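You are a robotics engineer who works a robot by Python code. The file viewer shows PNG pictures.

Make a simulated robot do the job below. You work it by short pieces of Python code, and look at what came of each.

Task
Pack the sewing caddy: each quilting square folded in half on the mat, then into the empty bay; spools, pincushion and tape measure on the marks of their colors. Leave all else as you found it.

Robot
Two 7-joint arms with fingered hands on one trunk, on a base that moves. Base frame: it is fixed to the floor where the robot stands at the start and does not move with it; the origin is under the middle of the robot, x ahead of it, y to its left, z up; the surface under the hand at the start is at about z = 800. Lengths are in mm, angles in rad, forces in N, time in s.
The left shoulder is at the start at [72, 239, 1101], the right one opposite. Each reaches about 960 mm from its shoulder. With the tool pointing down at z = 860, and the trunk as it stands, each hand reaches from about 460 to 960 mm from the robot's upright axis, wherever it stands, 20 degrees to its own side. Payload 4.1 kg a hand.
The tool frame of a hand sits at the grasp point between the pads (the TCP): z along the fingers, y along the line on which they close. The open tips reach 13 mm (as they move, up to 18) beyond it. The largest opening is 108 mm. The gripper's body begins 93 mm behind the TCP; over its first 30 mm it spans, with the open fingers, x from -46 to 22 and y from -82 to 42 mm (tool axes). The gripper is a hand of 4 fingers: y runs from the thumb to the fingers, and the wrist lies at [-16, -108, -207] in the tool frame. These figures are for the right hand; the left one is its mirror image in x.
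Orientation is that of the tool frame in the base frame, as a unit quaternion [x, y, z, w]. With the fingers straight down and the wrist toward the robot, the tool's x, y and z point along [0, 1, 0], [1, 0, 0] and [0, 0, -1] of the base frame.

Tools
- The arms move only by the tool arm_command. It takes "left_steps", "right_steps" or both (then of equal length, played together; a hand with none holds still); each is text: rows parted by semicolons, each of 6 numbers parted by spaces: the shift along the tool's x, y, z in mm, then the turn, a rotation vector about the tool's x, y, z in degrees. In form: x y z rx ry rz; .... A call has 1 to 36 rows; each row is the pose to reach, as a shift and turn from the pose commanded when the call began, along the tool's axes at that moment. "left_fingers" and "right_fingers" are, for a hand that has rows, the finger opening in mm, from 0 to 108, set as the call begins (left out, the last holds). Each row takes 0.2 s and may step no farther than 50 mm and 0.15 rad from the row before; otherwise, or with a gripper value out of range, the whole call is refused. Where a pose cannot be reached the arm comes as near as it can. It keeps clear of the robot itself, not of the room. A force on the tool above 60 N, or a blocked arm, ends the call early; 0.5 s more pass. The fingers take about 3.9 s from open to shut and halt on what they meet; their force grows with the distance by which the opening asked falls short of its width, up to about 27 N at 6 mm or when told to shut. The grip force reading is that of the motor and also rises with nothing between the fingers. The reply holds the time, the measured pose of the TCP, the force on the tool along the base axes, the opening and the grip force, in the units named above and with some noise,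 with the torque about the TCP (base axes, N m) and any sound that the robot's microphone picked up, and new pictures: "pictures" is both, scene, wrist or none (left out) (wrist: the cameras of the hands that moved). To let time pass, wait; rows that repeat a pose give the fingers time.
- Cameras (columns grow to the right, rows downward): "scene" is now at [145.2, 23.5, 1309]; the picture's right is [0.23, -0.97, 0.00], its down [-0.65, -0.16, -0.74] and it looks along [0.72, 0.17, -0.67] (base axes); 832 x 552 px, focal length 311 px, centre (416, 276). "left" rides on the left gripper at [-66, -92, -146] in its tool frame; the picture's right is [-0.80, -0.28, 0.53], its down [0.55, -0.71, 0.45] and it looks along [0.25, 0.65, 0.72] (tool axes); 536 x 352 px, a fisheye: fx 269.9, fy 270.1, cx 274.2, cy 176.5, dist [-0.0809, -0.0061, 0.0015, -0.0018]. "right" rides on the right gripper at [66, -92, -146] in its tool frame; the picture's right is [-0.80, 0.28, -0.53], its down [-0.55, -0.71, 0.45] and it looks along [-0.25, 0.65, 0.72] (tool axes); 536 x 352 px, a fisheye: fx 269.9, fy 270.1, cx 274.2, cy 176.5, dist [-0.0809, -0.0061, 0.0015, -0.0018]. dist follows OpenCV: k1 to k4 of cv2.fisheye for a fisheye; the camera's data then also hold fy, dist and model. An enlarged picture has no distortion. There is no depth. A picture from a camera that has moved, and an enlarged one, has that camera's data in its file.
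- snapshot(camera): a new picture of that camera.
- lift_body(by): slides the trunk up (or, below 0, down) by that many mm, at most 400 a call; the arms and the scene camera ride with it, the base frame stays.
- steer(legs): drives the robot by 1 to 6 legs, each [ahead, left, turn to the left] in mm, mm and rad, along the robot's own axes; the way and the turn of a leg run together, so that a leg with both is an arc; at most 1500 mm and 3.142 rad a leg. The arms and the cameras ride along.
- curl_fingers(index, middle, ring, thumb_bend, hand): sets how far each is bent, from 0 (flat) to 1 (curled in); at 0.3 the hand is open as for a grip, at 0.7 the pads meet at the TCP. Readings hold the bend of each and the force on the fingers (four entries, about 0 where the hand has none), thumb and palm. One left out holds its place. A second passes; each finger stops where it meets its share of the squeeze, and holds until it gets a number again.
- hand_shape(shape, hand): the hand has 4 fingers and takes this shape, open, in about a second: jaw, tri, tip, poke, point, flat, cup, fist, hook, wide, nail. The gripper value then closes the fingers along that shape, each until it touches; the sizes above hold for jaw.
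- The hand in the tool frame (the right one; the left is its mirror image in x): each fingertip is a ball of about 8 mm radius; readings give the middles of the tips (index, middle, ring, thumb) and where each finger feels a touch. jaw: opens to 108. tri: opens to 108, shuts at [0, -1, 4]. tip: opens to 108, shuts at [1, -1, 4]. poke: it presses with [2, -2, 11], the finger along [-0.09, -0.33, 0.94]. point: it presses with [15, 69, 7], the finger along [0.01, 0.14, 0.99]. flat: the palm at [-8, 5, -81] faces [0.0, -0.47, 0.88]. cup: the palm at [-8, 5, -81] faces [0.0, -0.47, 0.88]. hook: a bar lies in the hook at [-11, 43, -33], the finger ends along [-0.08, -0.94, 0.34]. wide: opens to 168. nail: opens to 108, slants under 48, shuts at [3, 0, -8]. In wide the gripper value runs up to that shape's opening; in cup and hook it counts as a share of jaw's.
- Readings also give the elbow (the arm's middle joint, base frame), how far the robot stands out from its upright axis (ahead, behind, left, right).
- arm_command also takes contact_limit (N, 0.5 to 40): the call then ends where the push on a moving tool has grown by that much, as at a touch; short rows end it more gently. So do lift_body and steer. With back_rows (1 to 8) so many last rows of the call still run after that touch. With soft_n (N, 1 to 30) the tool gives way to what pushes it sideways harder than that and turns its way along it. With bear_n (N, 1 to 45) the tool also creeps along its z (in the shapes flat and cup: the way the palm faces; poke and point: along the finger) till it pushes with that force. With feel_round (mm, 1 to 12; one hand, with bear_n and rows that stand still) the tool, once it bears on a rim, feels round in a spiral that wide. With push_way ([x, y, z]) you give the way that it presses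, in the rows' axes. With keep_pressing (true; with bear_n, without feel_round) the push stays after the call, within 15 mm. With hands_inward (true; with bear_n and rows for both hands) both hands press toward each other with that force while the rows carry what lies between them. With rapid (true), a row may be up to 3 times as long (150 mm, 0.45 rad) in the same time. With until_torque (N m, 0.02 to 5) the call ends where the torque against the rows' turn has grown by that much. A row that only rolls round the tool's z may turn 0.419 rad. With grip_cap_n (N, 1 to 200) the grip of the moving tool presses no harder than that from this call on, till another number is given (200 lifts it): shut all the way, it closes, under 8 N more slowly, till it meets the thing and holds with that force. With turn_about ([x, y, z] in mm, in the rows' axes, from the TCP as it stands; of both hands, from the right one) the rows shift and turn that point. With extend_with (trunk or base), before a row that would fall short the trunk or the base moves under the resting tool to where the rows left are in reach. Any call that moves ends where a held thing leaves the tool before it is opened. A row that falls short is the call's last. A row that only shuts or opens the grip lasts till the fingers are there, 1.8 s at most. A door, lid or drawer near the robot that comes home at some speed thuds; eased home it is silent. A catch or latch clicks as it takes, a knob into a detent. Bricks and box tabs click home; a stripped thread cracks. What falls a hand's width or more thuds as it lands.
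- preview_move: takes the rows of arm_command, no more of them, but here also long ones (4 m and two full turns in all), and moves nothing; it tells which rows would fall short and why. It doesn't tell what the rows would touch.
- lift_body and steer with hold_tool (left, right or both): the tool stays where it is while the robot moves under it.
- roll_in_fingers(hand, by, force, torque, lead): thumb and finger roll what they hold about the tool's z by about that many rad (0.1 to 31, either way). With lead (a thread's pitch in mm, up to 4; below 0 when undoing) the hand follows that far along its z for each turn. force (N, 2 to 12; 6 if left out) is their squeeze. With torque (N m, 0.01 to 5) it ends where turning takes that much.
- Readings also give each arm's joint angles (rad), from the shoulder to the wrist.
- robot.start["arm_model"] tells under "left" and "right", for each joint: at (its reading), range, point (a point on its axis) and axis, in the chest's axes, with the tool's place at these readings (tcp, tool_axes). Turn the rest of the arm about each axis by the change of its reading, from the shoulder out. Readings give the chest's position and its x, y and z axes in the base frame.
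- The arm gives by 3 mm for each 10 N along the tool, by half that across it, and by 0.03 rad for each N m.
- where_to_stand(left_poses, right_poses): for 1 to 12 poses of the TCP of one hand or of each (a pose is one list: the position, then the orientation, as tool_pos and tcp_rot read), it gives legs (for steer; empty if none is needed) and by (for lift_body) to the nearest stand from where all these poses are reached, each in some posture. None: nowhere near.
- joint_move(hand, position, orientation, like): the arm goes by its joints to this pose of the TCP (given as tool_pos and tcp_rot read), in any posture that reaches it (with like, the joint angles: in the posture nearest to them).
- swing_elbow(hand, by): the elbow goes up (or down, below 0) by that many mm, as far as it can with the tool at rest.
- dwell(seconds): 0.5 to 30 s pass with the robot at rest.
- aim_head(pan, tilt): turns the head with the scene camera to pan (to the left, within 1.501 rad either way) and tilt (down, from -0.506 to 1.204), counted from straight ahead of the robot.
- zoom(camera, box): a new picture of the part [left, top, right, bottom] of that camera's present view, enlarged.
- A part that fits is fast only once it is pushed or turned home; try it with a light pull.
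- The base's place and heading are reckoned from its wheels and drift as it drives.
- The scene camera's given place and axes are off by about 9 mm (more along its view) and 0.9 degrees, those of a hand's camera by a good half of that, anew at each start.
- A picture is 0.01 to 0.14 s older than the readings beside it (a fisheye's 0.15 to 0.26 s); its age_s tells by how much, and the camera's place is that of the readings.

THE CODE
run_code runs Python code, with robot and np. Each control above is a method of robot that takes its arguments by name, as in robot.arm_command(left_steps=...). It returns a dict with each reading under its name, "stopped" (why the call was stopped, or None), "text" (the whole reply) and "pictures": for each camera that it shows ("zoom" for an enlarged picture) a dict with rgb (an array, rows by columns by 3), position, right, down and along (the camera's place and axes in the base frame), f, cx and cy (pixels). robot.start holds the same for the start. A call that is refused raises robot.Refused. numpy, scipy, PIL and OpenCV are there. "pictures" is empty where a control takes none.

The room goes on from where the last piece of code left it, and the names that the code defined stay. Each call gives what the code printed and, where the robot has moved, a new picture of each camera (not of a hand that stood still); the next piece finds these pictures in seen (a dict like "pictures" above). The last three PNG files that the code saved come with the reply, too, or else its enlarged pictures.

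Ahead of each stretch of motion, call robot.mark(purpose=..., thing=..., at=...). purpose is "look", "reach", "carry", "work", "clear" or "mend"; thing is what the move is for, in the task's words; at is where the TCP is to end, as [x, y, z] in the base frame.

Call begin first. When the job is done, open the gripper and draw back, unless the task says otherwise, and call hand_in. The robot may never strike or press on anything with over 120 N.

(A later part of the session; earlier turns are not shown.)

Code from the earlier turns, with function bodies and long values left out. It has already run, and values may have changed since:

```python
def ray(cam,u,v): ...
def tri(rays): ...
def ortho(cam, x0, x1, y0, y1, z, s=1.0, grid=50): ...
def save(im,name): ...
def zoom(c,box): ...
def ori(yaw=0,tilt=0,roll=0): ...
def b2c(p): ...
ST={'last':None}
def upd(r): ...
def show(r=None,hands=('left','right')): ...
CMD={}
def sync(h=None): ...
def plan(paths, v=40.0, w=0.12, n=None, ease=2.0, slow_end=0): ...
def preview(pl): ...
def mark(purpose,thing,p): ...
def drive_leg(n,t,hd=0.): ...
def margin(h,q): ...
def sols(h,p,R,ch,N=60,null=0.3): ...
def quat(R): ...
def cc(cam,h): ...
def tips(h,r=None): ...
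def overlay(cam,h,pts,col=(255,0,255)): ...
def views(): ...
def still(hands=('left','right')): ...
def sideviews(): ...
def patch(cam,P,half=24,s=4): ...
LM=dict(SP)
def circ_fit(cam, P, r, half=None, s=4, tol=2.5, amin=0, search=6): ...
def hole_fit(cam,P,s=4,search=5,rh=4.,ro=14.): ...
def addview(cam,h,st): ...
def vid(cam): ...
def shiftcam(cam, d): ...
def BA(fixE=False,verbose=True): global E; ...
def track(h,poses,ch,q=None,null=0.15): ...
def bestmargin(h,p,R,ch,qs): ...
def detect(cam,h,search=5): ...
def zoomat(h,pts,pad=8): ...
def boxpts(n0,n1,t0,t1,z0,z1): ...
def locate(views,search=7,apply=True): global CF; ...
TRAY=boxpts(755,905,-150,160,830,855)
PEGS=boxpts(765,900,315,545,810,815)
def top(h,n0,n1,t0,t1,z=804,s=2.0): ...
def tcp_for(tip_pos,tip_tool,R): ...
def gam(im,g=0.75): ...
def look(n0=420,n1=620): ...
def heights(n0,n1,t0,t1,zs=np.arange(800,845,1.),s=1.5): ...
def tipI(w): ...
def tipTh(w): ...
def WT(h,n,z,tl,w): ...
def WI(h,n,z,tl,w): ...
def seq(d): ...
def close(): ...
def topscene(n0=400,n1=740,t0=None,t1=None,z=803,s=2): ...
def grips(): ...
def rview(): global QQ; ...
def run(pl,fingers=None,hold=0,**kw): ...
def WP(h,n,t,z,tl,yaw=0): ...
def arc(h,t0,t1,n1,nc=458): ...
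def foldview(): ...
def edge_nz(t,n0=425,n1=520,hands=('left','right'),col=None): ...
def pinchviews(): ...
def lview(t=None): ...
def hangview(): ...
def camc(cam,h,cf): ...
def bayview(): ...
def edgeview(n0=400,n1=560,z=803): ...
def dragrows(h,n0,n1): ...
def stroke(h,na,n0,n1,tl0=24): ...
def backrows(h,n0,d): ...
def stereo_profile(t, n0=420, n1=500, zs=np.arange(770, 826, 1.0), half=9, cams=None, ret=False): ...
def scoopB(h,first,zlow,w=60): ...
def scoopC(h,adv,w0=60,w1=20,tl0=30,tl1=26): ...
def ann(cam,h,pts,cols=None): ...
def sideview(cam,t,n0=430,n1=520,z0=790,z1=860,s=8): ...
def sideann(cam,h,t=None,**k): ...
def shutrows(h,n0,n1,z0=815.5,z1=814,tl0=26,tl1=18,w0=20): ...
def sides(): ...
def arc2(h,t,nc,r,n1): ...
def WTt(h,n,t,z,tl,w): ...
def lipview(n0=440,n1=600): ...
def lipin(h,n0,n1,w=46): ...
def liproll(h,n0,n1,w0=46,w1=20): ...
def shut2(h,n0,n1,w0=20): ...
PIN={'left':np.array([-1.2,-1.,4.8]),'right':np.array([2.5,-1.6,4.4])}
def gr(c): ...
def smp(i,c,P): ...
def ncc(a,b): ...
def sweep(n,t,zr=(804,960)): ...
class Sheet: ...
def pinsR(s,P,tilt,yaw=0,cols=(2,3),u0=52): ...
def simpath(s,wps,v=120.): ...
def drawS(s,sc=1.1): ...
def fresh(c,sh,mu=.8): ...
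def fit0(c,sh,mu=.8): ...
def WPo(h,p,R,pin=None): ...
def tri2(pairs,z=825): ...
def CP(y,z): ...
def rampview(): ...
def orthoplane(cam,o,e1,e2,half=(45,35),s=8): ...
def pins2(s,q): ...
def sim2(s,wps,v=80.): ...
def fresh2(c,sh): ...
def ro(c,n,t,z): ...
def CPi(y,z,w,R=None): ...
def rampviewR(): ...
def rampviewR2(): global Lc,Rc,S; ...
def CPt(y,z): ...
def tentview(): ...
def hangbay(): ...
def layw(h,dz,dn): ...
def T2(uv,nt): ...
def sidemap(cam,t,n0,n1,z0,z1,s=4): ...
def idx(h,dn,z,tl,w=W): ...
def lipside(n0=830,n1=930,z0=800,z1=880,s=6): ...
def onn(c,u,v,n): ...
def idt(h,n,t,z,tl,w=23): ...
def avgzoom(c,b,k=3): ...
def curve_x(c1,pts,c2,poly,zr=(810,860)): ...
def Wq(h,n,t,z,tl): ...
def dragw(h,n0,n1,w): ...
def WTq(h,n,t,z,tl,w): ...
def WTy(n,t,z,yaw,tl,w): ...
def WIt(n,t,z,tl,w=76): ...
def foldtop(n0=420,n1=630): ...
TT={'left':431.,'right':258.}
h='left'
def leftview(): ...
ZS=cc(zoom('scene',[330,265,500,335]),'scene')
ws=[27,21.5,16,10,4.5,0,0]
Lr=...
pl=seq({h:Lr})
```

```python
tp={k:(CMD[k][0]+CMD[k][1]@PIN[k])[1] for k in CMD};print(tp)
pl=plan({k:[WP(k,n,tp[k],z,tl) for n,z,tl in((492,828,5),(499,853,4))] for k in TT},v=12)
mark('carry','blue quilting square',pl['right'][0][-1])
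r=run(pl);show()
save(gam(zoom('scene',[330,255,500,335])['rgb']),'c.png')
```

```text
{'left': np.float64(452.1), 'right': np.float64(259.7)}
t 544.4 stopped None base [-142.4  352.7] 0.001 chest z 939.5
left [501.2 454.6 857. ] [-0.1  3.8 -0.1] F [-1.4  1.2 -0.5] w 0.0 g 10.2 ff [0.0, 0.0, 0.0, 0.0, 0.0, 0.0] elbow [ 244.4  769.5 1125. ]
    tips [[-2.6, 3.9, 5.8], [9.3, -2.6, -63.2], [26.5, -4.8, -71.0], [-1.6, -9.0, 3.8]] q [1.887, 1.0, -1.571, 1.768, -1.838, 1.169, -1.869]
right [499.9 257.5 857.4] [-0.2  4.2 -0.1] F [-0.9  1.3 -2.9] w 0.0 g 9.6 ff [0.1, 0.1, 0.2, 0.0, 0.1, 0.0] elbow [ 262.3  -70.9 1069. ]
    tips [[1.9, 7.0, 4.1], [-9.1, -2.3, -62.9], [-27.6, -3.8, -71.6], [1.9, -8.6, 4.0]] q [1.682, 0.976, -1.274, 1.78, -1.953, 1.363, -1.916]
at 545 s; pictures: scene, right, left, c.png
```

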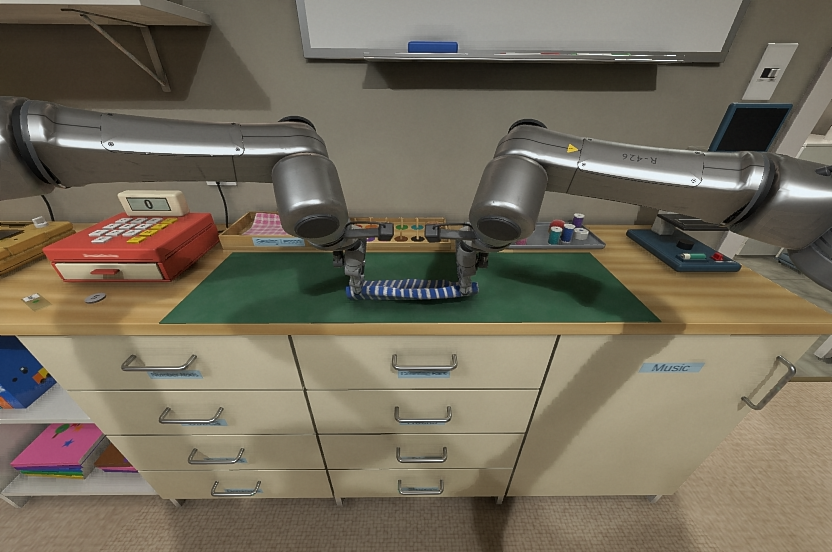

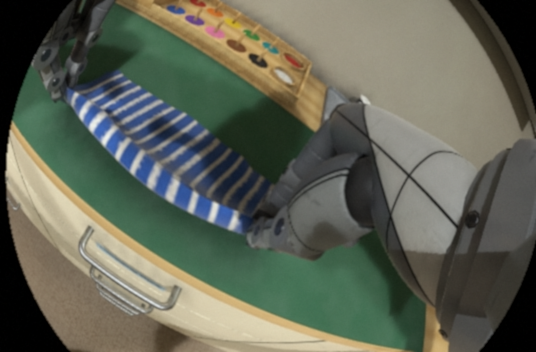

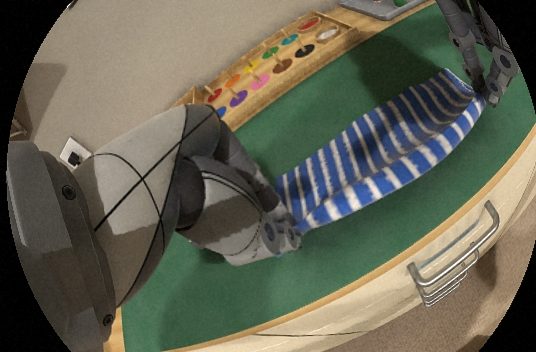

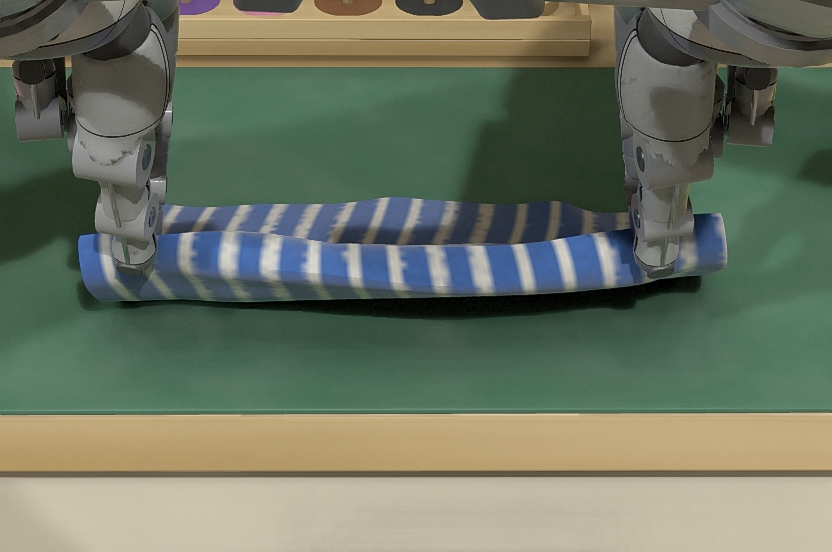

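```python
pl=plan({k:[WP(k,n,tp[k]+sg*s,z,tl) for n,z,tl,s in((516,888,4,1),(548,930,3,2),(575,962,3,2),(585,974,3,2))] for k,sg in(('left',1),('right',-1))},v=24)
mark('carry','blue quilting square',pl['right'][0][-1])
r=run(pl);show()
save(gam(zoom('scene',[325,175,505,295])['rgb']),'c.png')
a=zoom('left',[270,30,536,330]);b=zoom('right',[10,30,290,330]);save(np.hstack([gam(a['rgb']),gam(b['rgb'])]),'a.png')
```

```text
t 547.4 stopped None base [-142.4  352.7] 0.001 chest z 939.5
left [587.2 455.8 978.3] [-0.3  3.1 -0. ] F [-0.3 -0.7 -0.8] w 0.0 g 10.2 ff [0.0, 0.0, 0.0, 0.1, 0.1, 0.1] elbow [ 254.1  729.  1146. ]
    tips [[-2.6, 3.9, 5.8], [9.3, -2.6, -63.2], [26.5, -4.8, -71.0], [-1.6, -9.0, 3.8]] q [1.953, 0.901, -1.484, 1.286, -1.63, 1.243, -2.299]
right [585.6 255.4 978.7] [-0.1  3.  -0.1] F [ 0.1  1.  -1.5] w 0.0 g 10.7 ff [0.0, 0.0, 0.1, 0.0, 0.0, 0.0] elbow [ 272.7  -23.4 1107. ]
    tips [[1.9, 7.0, 4.1], [-9.1, -2.3, -62.9], [-27.6, -3.8, -71.6], [1.9, -8.6, 4.0]] q [1.815, 0.869, -1.215, 1.288, -1.798, 1.4, -2.309]
at 548 s; pictures: scene, right, left, c.png, a.png
```

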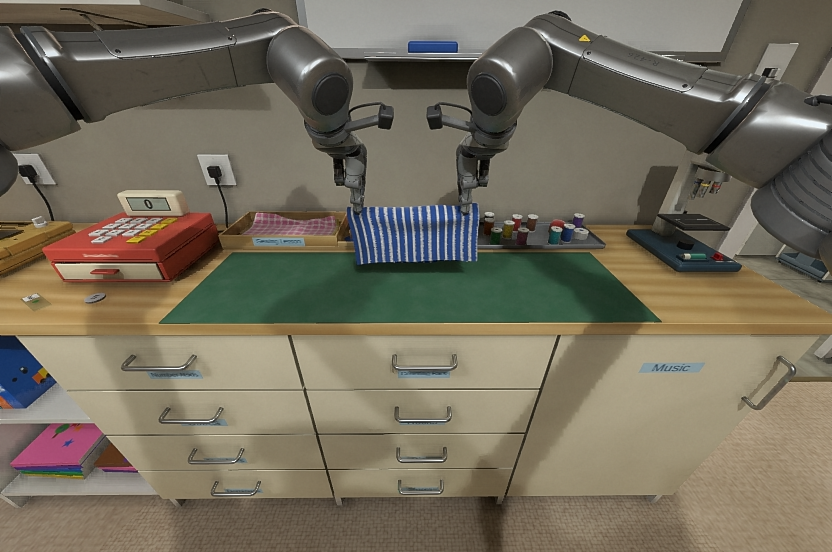

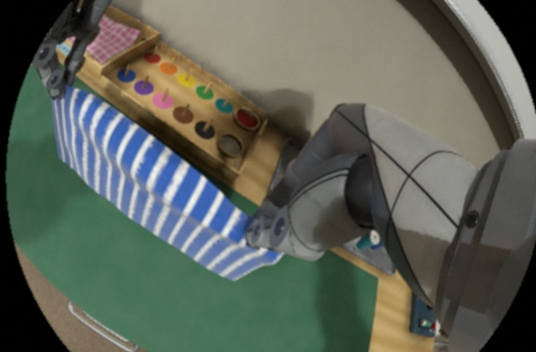

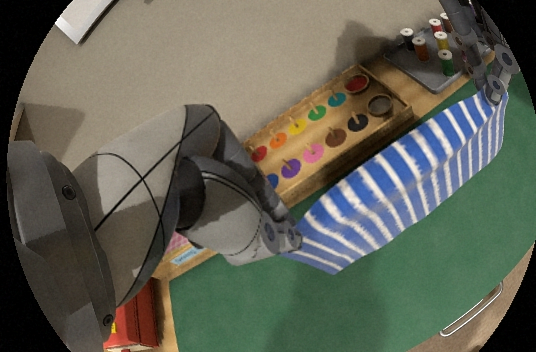

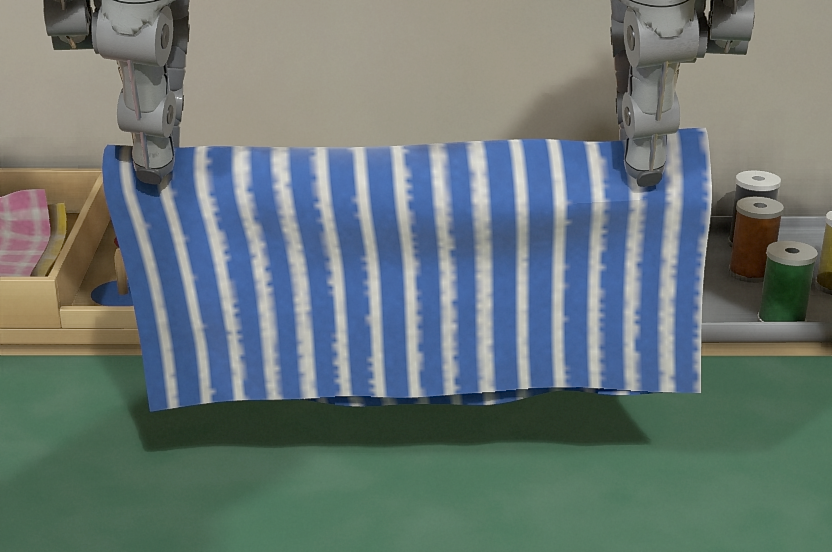

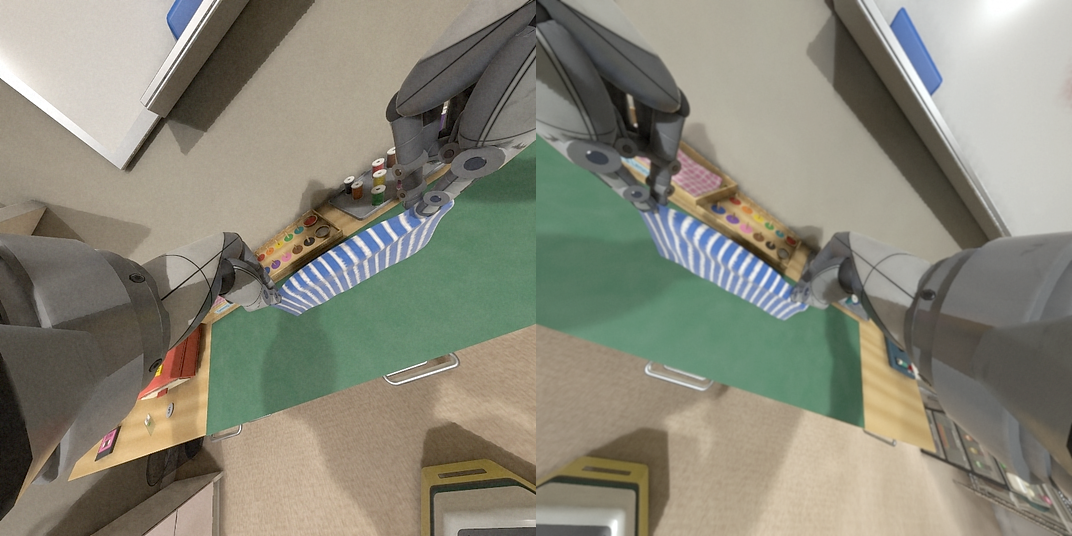

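```python
mark('carry','blue quilting square',[698,599,978])
r=upd(robot.steer(legs=[drive_leg(-32,696)]));sync();show()
D=locate([(zoomat('scene',PEGS),'scene'),(zoomat('scene',TRAY),'scene'),(zoomat('right',PEGS),'right')])
cur={k:CMD[k][0]+CMD[k][1]@PIN[k] for k in CMD};print(cur)
save(gam(zoom('scene',[325,175,505,295])['rgb']),'c.png')
```

```text
t 551.2 stopped None base [-38.  697.6] 0.004 chest z 939.5
left [696.2 799.7 977.9] [-0.3  3.2 -0. ] F [-2.   0.4  0.1] w 0.0 g 10.0 ff [0.0, 0.1, 0.1, 0.1, 0.1, 0.0] elbow [ 363.4 1073.  1146. ]
    tips [[-2.6, 3.9, 5.8], [9.3, -2.6, -63.2], [26.5, -4.8, -71.0], [-1.6, -9.0, 3.8]] q [1.953, 0.901, -1.484, 1.288, -1.63, 1.243, -2.297]
right [694.6 599.5 978.5] [-0.   3.  -0.1] F [ 0.4  0.4 -1.8] w 0.0 g 10.1 ff [0.0, 0.1, 0.0, 0.1, 0.0, 0.0] elbow [ 381.9  320.6 1107. ]
    tips [[1.9, 7.0, 4.1], [-9.1, -2.3, -62.9], [-27.6, -3.8, -71.6], [1.9, -8.6, 4.0]] q [1.815, 0.867, -1.215, 1.29, -1.798, 1.4, -2.307]
scene 9 [-0.7  1.7]
scene 10 [0.1 1.5]
right 3 [-1.1  1.2]
shift [-1.8  1. ] 0.0026 rms 0.17
{'left': array([696.2, 796.5, 973.5]), 'right': array([695.4, 599.9, 973.5])}
at 553 s; pictures: scene, right, left, c.png
```

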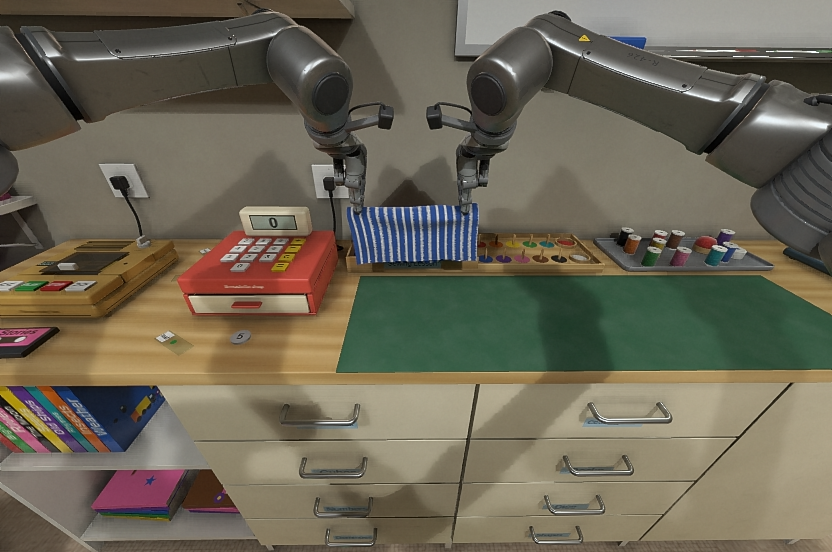

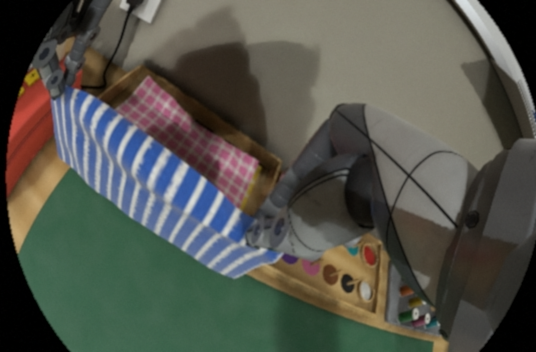

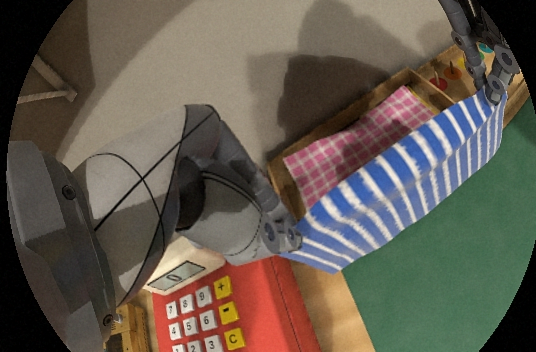

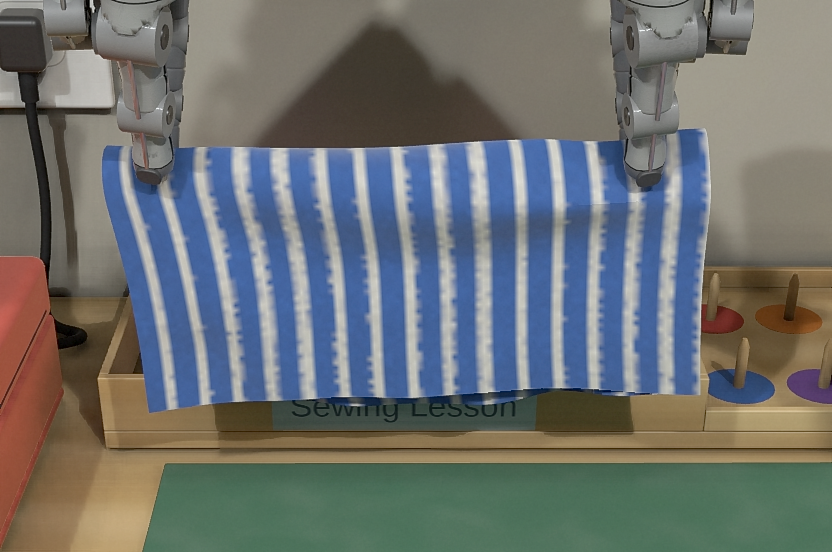

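```python
tp={k:cur[k][1]-1.5 for k in cur}
P=[(696,955,3),(701,939,3),(722,934,3),(754,934,4),(794,922,6),(827,891,9),(840,864,12),(848,853,13),(862,848,14),(878,845,15)]
pl=plan({k:[WP(k,n,tp[k],z,tl) for n,z,tl in P] for k in('left','right')},v=17,slow_end=4)
pv=preview(pl);print(len(pl['left'][0]),pv)
if 'every row' in pv:
    mark('carry','blue quilting square',pl['right'][0][-1])
    r=run(pl);show()
    save(gam(zoom('scene',[325,200,485,290])['rgb']),'c.png')
    ims=[]
    for k in('left','right'):
        cam=cc(robot.snapshot(camera=k)['pictures'][k],k);ims.append(gam(ortho(cam,720,940,520,870,820,2),.65))
    save(np.vstack(ims),'b.png')
```

```text
19 every row is in reach
left fingertips at the last pose, as now bent (base frame): [[529.0, 1061.0, 846.0], [502.0, 1062.0, 910.0], [492.0, 1077.0, 917.0], [517.0, 1057.0, 844.0]]
right fingertips at the last pose, as now bent (base frame): [[604.0, 879.0, 848.0], [583.0, 859.0, 911.0], [586.0, 841.0, 918.0], [591.0, 873.0, 845.0]]
t 557.7 stopped None base [-36.3 698.1] 0.002 chest z 939.5
left [878.7 797.1 850.3] [ 0.1 14.8  0. ] F [1.1 0.4 0.5] w 0.0 g 10.3 ff [0.0, 0.0, 0.0, 0.0, 0.0, 0.0] elbow [ 431.1  985.  1038. ]
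    tips [[-2.4, 3.5, 3.8], [9.3, -2.6, -63.2], [26.5, -4.8, -71.0], [-1.6, -9.0, 3.8]] q [1.71, 0.579, -1.504, 0.709, -1.798, 0.822, -2.48]
right [877.4 597.3 851.3] [ 0.2 15.2 -0.2] F [-0.1  0.3 -1.4] w 0.0 g 10.7 ff [0.1, 0.1, 0.0, 0.0, 0.0, 0.0] elbow [ 433.   402.3 1016. ]
    tips [[2.1, 5.4, 5.1], [-9.1, -2.3, -62.9], [-27.6, -3.8, -71.6], [1.9, -8.6, 4.0]] q [1.634, 0.576, -1.269, 0.733, -1.997, 0.901, -2.505]
at 558 s; pictures: scene, right, left, c.png, b.png
```

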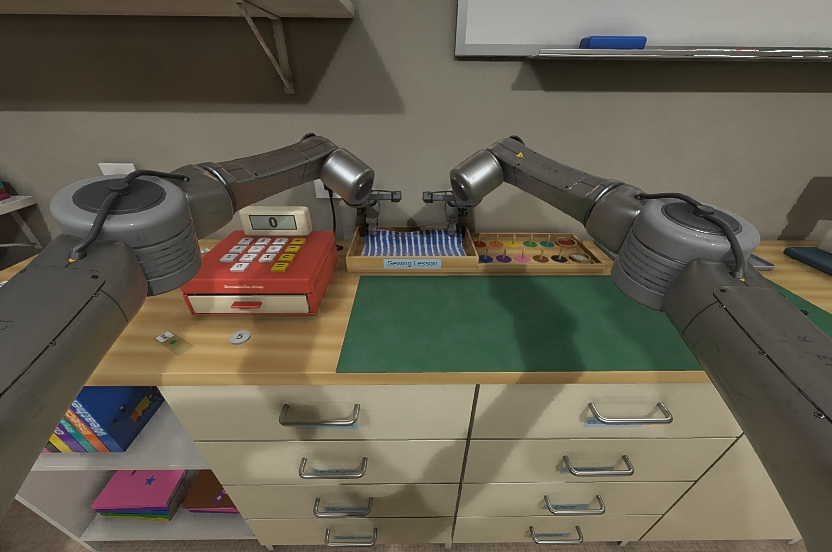

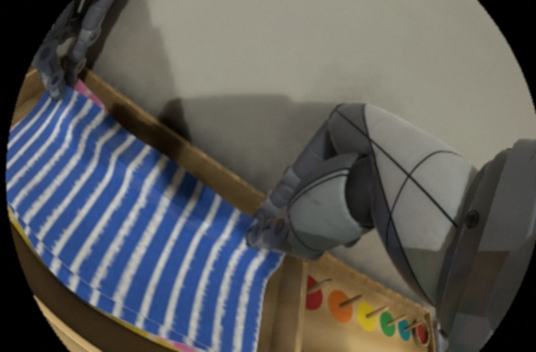

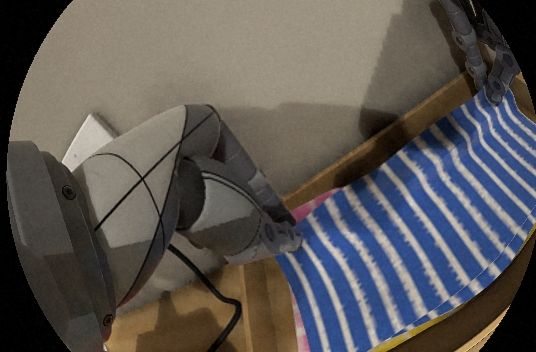

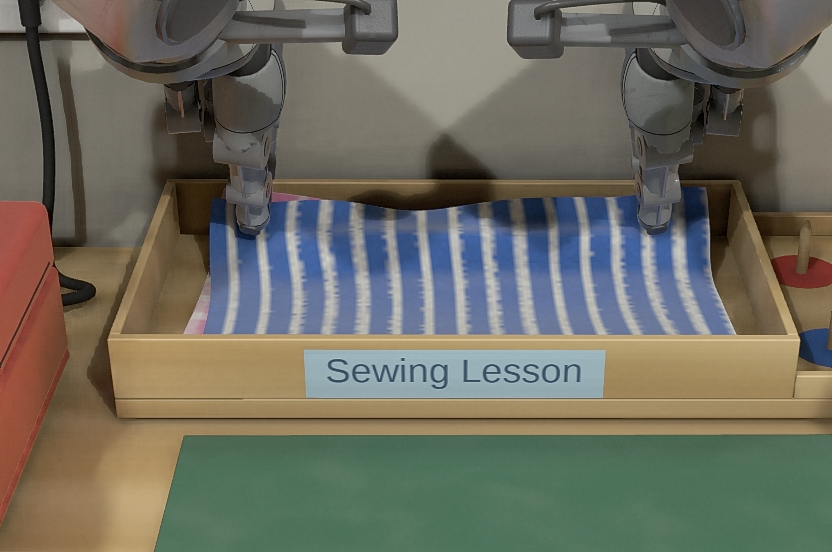

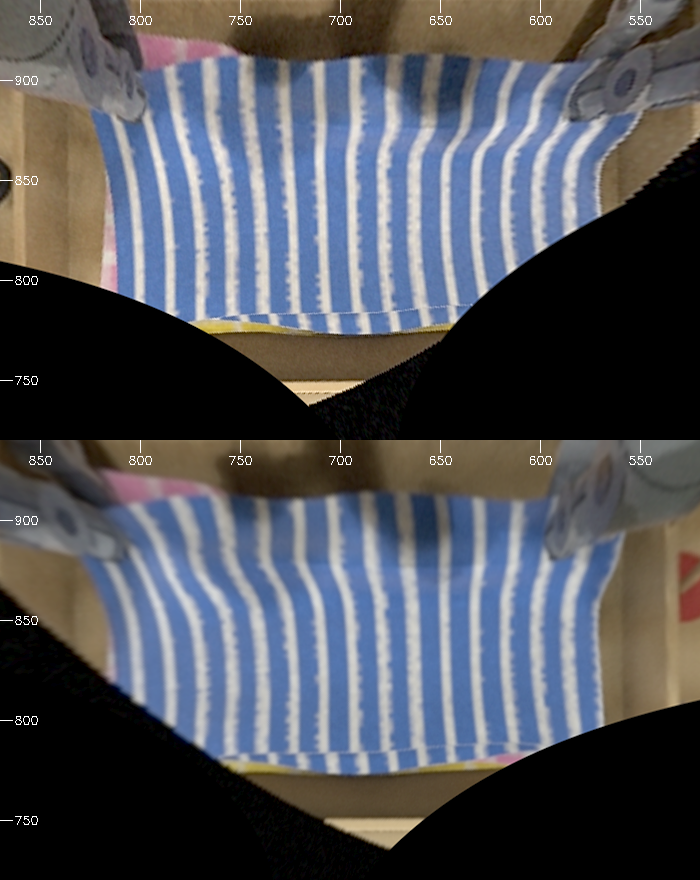

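```python
tp={k:(CMD[k][0]+CMD[k][1]@PIN[k])[1] for k in CMD}
P=[(878,843.5,15),(878,842.5,15),(879,843,15.5),(880,846,16),(881,853,16),(879,864,16),(872,878,16),(858,892,16),(842,901,16),(832,904,16)]
pl=seq({k:[WP(k,n,tp[k],z,tl) for n,z,tl in P] for k in('left','right')})
mark('clear','blue quilting square',pl['right'][0][-1])
r=run(pl,fingers=22);show()
bayview()
```

```text
t 560.5 stopped None base [-36.3 698.1] 0.002 chest z 939.4
left [832.8 798.  909. ] [ 0.2 16.  -0.1] F [-0.6  0.8 -2. ] w 23.8 g 0.0 ff [0.0, 0.1, 0.1, 0.0, 0.1, 0.0] elbow [ 409.4 1025.  1087. ]
    tips [[0.0, 19.0, 4.0], [8.8, -4.0, -50.6], [27.3, -7.4, -60.2], [0.8, -20.3, 3.1]] q [1.812, 0.723, -1.529, 0.984, -1.841, 0.915, -2.318]
right [831.2 596.6 909.1] [ 0.1 15.9 -0.2] F [ 1.1 -0.  -1.3] w 21.9 g 0.0 ff [0.1, 0.1, 0.0, 0.0, 0.1, 0.0] elbow [ 415.6  361.9 1056. ]
    tips [[-0.5, 19.2, 4.4], [-9.9, -4.1, -51.2], [-26.9, -7.8, -60.5], [-1.0, -20.1, 2.4]] q [1.707, 0.714, -1.286, 0.998, -2.007, 1.023, -2.367]
at 561 s; pictures: scene, right, left, c.png, b.png, a.png
```

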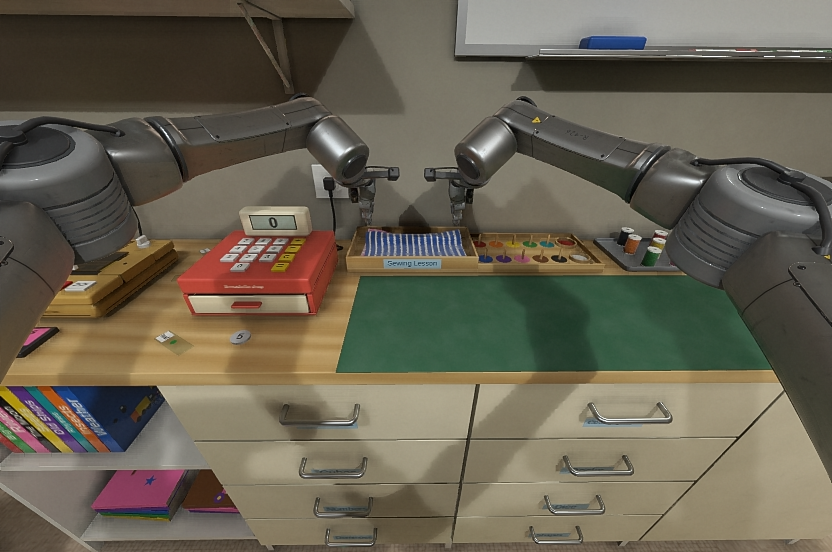

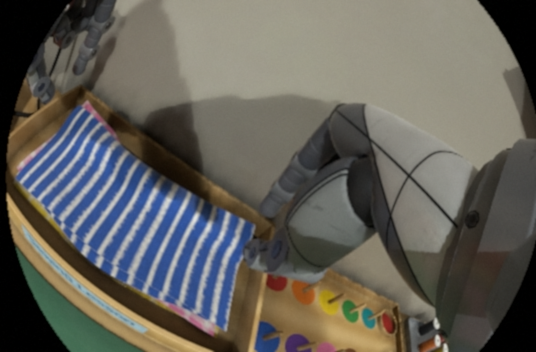

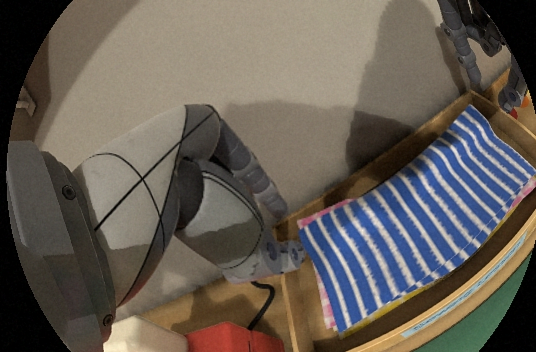

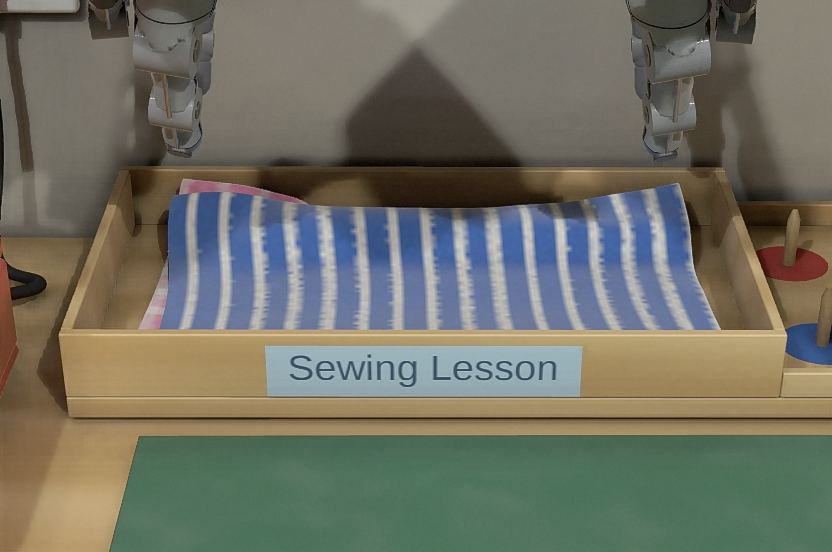

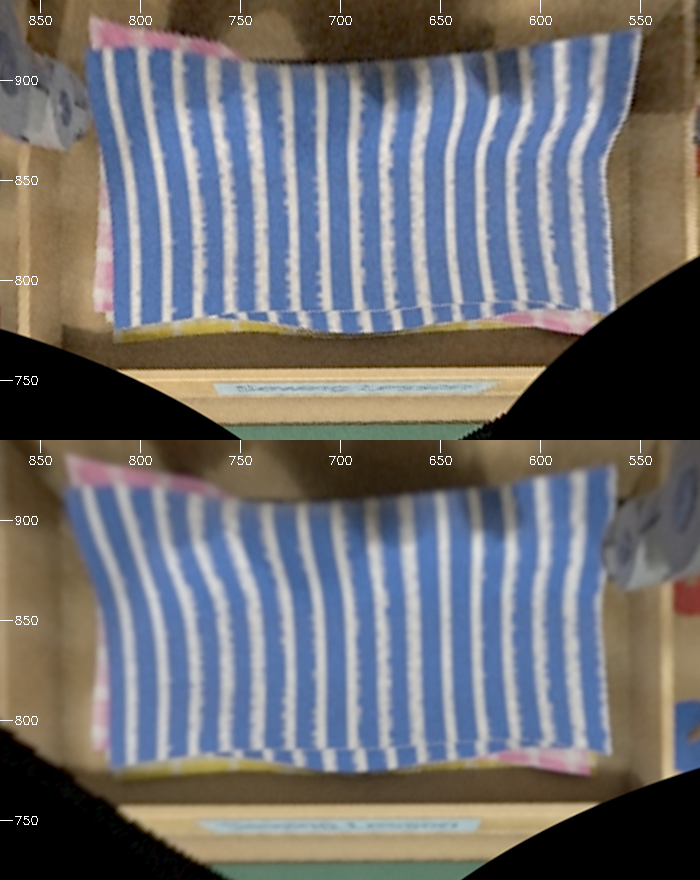

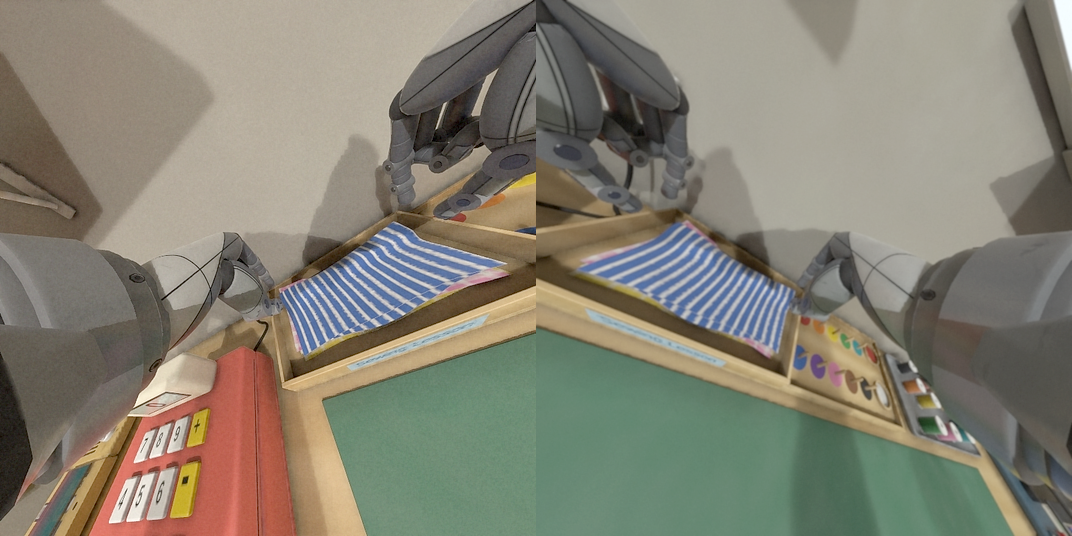

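```python
S=cc(zoomat('scene',boxpts(735,925,535,860,810,850),2),'scene');Lc=cc(robot.snapshot(camera='left')['pictures']['left'],'left');Rc=cc(robot.snapshot(camera='right')['pictures']['right'],'right')
for nm,uv,l,r_ in[('blueR',(679,183),(925,550),(927.5,563)),('blueL',(171,197),(917,827),(917,838)),('pinkL',(182,179),(932,825),(934,837)),('mid',(400,208),(907,700),(908,712))]:
    X,e=tri([ray(S,*uv),ro(Lc,*l,815),ro(Rc,*r_,815)]);print(nm,X.round(1),np.round(e,1))
a=zoomat('scene',TRAY,6);save(gam(a['rgb']),'a.png')
a=zoomat('scene',boxpts(745,920,255,550,800,845),3);save(gam(a['rgb']),'b.png')
print({k:np.round(v,1).tolist() for k,v in LM.items()})
```

```text
blueR [896.9 574.2 842.6] [0.7 0.7 1.4]
blueL [895.8 819.3 835.2] [1.  1.2 1.3]
pinkL [905.3 814.9 840.1] [0.6 0.3 0.8]
mid [887.9 706.2 834.2] [2.5 2.9 1.2]
{'black': [890.2, 130.9, 848.4], 'orange': [844.4, 139.2, 848.4], 'green': [776.1, 134.8, 848.4], 'yellow': [825.6, 89.2, 848.4], 'pink': [776.5, 64.4, 848.5], 'red': [872.8, 53.6, 848.4], 'brown': [873.8, 8.1, 848.4], 'teal': [784.6, -25.8, 848.5], 'blue': [804.2, -68.4, 848.5], 'purple': [883.5, -130.1, 848.4], 'tape': [827.8, -116.9, 825.4], 'm_red': [873.0, 521.4, 811.7], 'm_orange': [873.0, 476.3, 811.7], 'm_yellow': [873.6, 431.4, 811.7], 'm_green': [873.7, 386.4, 811.7], 'm_teal': [874.0, 341.4, 811.7], 'm_blue': [793.0, 520.7, 811.7], 'm_purple': [793.2, 475.7, 811.7], 'm_pink': [793.4, 430.6, 811.7], 'm_brown': [793.8, 385.7, 811.7], 'm_black': [794.1, 340.7, 811.7], 'matFR': [734.7, -105.6, 801.7], 'matNR': [461.8, -108.7, 801.7]}
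at 561 s; pictures: a.png, b.png
```

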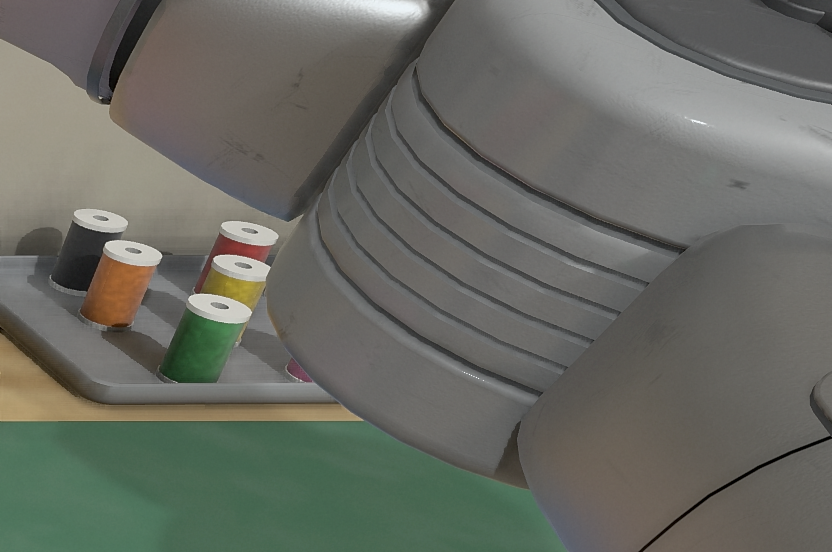

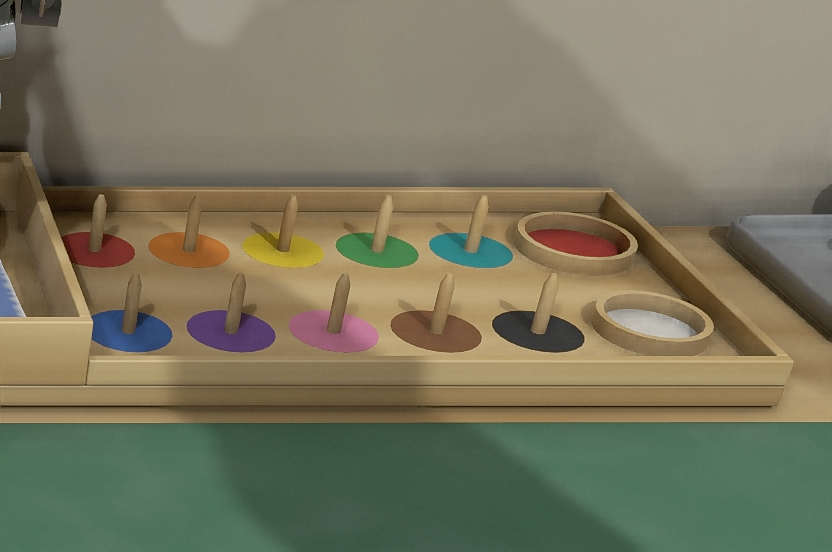

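```python
r=ST['last']
for k,v in r.items():
    if k not in('pictures','text') and not k.startswith('left'): print(k,v)
S0=cc(robot.snapshot(camera='scene')['pictures']['scene'],'scene')
z=cc(zoomat('scene',boxpts(880,960,170,280,800,800),2),'scene');save(gam(ortho(z,860,980,170,280,800,5,grid=10)),'a.png')
z=cc(zoomat('right',boxpts(880,960,170,280,800,800),2),'right');save(gam(ortho(z,860,980,170,280,800,5,grid=10)),'b.png')
```

```text
stopped None
time_s 560.5
right_tool_pos [554.1, 856.8, 909.1]
right_tcp_rot [0.554, 0.821, 0.114, 0.079]
right_force [1.0, 0.4, -1.3]
right_moment [0.16, -0.1, -0.12]
right_gripper_width 21.9
right_grip_force 0.0
right_shape tip
right_bend [0.61, 0.93, 0.95, 0.61]
right_finger forces [0.1, 0.1, 0.0, 0.0, 0.1, 0.0]
right_fingertips [[-0.5, 19.2, 4.4], [-9.9, -4.1, -51.2], [-26.9, -7.8, -60.5], [-1.0, -20.1, 2.4]]
right_joint angles [1.707, 0.714, -1.286, 0.998, -2.007, 1.023, -2.367]
right_elbow [256.0, 484.0, 1056.0]
right joints allow a turn about the tool's z of [1.222, -0.349]
trunk travel left (down, up) [-446.0, 494.0]
robot x, y, heading [-288.7, 627.5, 0.384]
stands out [900.0, 290.0, 410.0, 410.0]
chest position [-281.3, 630.6, 939.4]
chest axes [[0.9288, 0.3707, -0.0057], [-0.3707, 0.9288, 0.0], [0.0053, 0.0021, 1.0]]
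head pan, tilt [0.0, 0.55]
at 561 s; pictures: a.png, b.png
```

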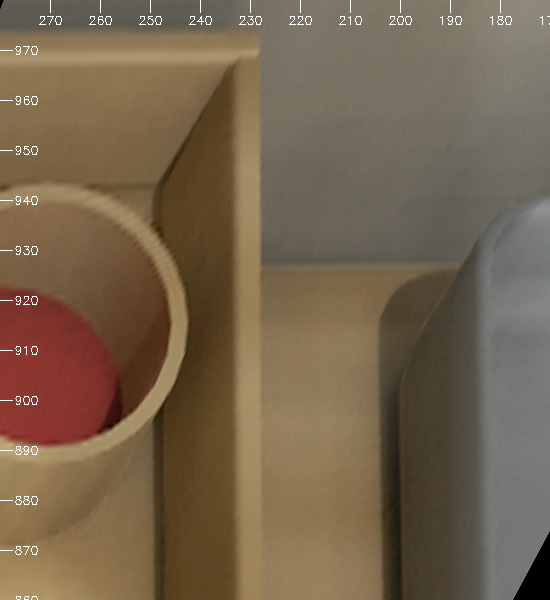

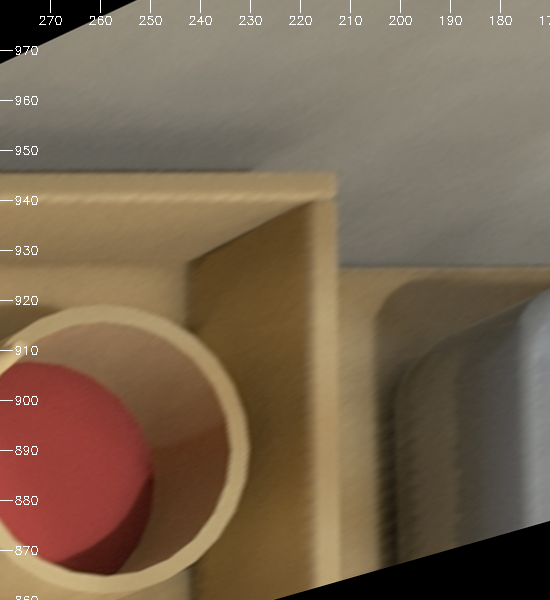

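```python
def handpts(w):
    y=w/2+8;S=[]
    def cap(a,b,ra,rb,k=4):
        for s in np.linspace(0,1,k): S.append(list(np.array(a)*(1-s)+np.array(b)*s)+[ra*(1-s)+rb*s])
    dip=(1,y+11-0.06*(w-24),-9);pip=(4,40.5+0.24*(w-24),-34);mcp=(9,33.6,-84)
    cap((0,y,4.4),dip,8.5,9.5);cap(dip,pip,9.5,10.5);cap(pip,mcp,10.5,11)
    ip=(-1,-y-10,-16.5);mp=(-3,-36-0.25*(w-24)-4,-53)
    cap((0,-y,5),ip,9,10);cap(ip,mp,10,14);cap(mp,(-8,-52,-85),16,24)
    cap((-9,-4,-51),(-10,36,-42),9,11);cap((-27,-8,-60),(-31,33,-50),9,12)
    for x in(-38,12):
        for yy in(-70,-20,30):
            for z in(-100,-130): S.append([x,yy,z,13])
    S.append([66,-92,-146,24]);S.append([-16,-108,-207,55]);S.append([-14,-80,-155,42])
    return np.array(S,float)
def clear(p,R,w,cyl,boxes=()):
    H=handpts(w);P=H[:,:3]@R.T+p;rad=H[:,3];best=[(926-(P[:,0]+rad).max(),'wall')]
    for nm,(n,t,r_,zt) in cyl.items():
        dr=np.maximum(np.hypot(P[:,0]-n,P[:,1]-t)-r_,0);dz=np.maximum(P[:,2]-zt,0);best.append(((np.hypot(dr,dz)-rad).min(),nm))
    for nm,lo,hi in boxes:
        d=np.maximum(np.maximum(np.array(lo)-P,P-np.array(hi)),0);best.append(((np.linalg.norm(d,axis=1)-rad).min(),nm))
    return min(best)
BOX=[('baywall',(743,545,800),(919,551,841)),('farwall',(913,256,800),(919,545,822)),('nearwall',(743,256,800),(749,545,822)),('rightwall',(743,256,800),(919,262,822))]
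COL=['black','orange','green','yellow','pink','red','brown','teal','blue','purple']
GP=np.array([0,0,3.8])
def G(n,t,z,yaw,roll,tl=1.5): R=ori(yaw,tl,roll);return (np.array([n,t,z],float)-R@GP,R)
tray={c:(LM[c][0],LM[c][1],14,848.4) for c in COL};tray['tape']=(827.8,-116.9,18,825.4);tray['cush']=(852,-55,21,840)
for roll in(15,25):
  print('roll',roll)
  for c in COL:
    cyl={k:v for k,v in tray.items() if k!=c}
    print('%7s'%c,' '.join('%d:%.0f%s'%(y,*(lambda o:(o[0],o[1][:2]))(clear(*G(*LM[c][:2],836.5,y,roll),38,cyl))) for y in range(-90,46,15)))
  for c in('red','orange','teal','blue','pink','black'):
    cyl={k:(LM['m_'+k][0],LM['m_'+k][1],14,856.7) for k in COL if k!=c};m=LM['m_'+c]
    print('%7s'%('m_'+c),' '.join('%d:%.0f%s'%(y,*(lambda o:(o[0],o[1][:2]))(clear(*G(m[0],m[1],845,y,roll),38,cyl,BOX))) for y in range(-90,46,15)))
```

```text
roll 15
  black -90:-13wa -75:13wa -60:8or -45:-1or -30:-9wa -15:-15wa 0:-18wa 15:-22wa 30:-36wa 45:-47wa
 orange -90:-2ye -75:6ye -60:13bl -45:5bl -30:-4bl -15:-9bl 0:-9bl 15:-5bl 30:4bl 45:-2ye
  green -90:10pi -75:11pi -60:12ye -45:7ye -30:8ye -15:13ye 0:9or 15:9or 30:13or 45:21pi
 yellow -90:4or -75:12or -60:7gr -45:1re -30:-1re -15:3re 0:0pi 15:-3pi 30:-2pi 45:4or
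   pink -90:10gr -75:16gr -60:24gr -45:30te -30:23ye -15:16ye 0:6ye 15:-2ye 30:-5ye 45:-2ye
    red -90:-9br -75:-9br -60:-4br -45:-0ye -30:3ye -15:3wa 0:-0wa 15:-4wa 30:-19wa 45:-29wa
  brown -90:-10re -75:-6re -60:2re -45:9re -30:8wa -15:2wa 0:-1wa 15:-5wa 30:-20wa 45:-30wa
   teal -90:-1bl -75:-8bl -60:-9bl -45:-7bl -30:1bl -15:9cu 0:13cu 15:19cu 30:26bl 45:20bl
   blue -90:-6te -75:-10te -60:-8te -45:-1te -30:6te -15:-1cu 0:-7cu 15:-8cu 30:-8cu 45:-3cu
 purple -90:-6wa -75:17cu -60:16wa -45:6wa -30:-2wa -15:-8wa 0:-11wa 15:-15wa 30:-29wa 45:-40wa
  m_red -90:-9or -75:-9or -60:-7ba -45:-4ba -30:1ba -15:3wa 0:-0wa 15:-4wa 30:-19wa 45:-29wa
m_orange -90:-10re -75:-9ye -60:-3ye -45:6ye -30:8wa -15:3wa 0:-0wa 15:-4wa 30:-19wa 45:-29wa
 m_teal -90:-10gr -75:-6gr -60:2gr -45:9gr -30:7wa -15:2wa 0:-1wa 15:-5wa 30:-20wa 45:-30wa
 m_blue -90:-9pu -75:-9pu -60:-7ba -45:-4ba -30:2ba -15:8ba 0:15ba 15:9ba 30:3ba 45:-2ba
 m_pink -90:-10pu -75:-9br -60:-3br -45:6br -30:16br -15:19ne 0:18ne 15:19ne 30:13br 45:4br
m_black -90:-10br -75:-6br -60:2br -45:9br -30:16br -15:19ne 0:19ne 15:19ne 30:17br 45:10br
roll 25
  black -90:13ye -75:14or -60:4or -45:-4or -30:-10or -15:-13wa 0:-18wa 15:-27wa 30:-46wa 45:-61wa
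 orange -90:-4ye -75:4ye -60:13ye -45:6bl -30:-2bl -15:-9bl 0:-9bl 15:-7bl 30:-1wa 45:-15wa
  green -90:10pi -75:10pi -60:13ye -45:8ye -30:7ye -15:10ye 0:9or 15:8or 30:11or 45:13or
 yellow -90:6or -75:9gr -60:6gr -45:2re -30:-1re -15:2re 0:-3pi 15:-4pi 30:-1pi 45:4wa
   pink -90:11gr -75:18gr -60:25gr -45:22te -30:18te -15:16ye 0:8ye 15:-0ye 30:-5ye 45:-3ye
    red -90:-9br -75:-9br -60:-6br -45:-1ye -30:4ye -15:4wa 0:-0wa 15:-10wa 30:-29wa 45:-43wa
  brown -90:-10re -75:-4re -60:2re -45:8re -30:11wa -15:3wa 0:-1wa 15:-11wa 30:-30wa 45:-44wa
   teal -90:1bl -75:-8bl -60:-9bl -45:-8bl -30:-1bl -15:9cu 0:11cu 15:15bl 30:18bl 45:17bl
   blue -90:-8te -75:-10te -60:-7te -45:0te -30:6te -15:-0cu 0:-7cu 15:-8cu 30:-8cu 45:-3cu
 purple -90:16cu -75:16cu -60:17ta -45:10wa -30:1wa -15:-6wa 0:-11wa 15:-20wa 30:-40wa 45:-54wa
  m_red -90:-9or -75:-9or -60:-7ba -45:-4ba -30:1ba -15:4wa 0:-0wa 15:-10wa 30:-29wa 45:-44wa
m_orange -90:-10re -75:-9ye -60:-6ye -45:4ye -30:12wa -15:4wa 0:-0wa 15:-10wa 30:-29wa 45:-44wa
 m_teal -90:-10gr -75:-4gr -60:2gr -45:8gr -30:10wa -15:3wa 0:-1wa 15:-11wa 30:-30wa 45:-45wa
 m_blue -90:-9pu -75:-9pu -60:-7ba -45:-4ba -30:2ba -15:8ba 0:15ba 15:9ba 30:3ba 45:-2ba
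 m_pink -90:-10pu -75:-9br -60:-6br -45:4br -30:13br -15:14br 0:17br 15:19ye 30:10br 45:1br
m_black -90:-10br -75:-4br -60:2br -45:9br -30:16br -15:20ne 0:19ne 15:18te 30:17br 45:10br
at 561 s; pictures: none, as the robot has not moved
```

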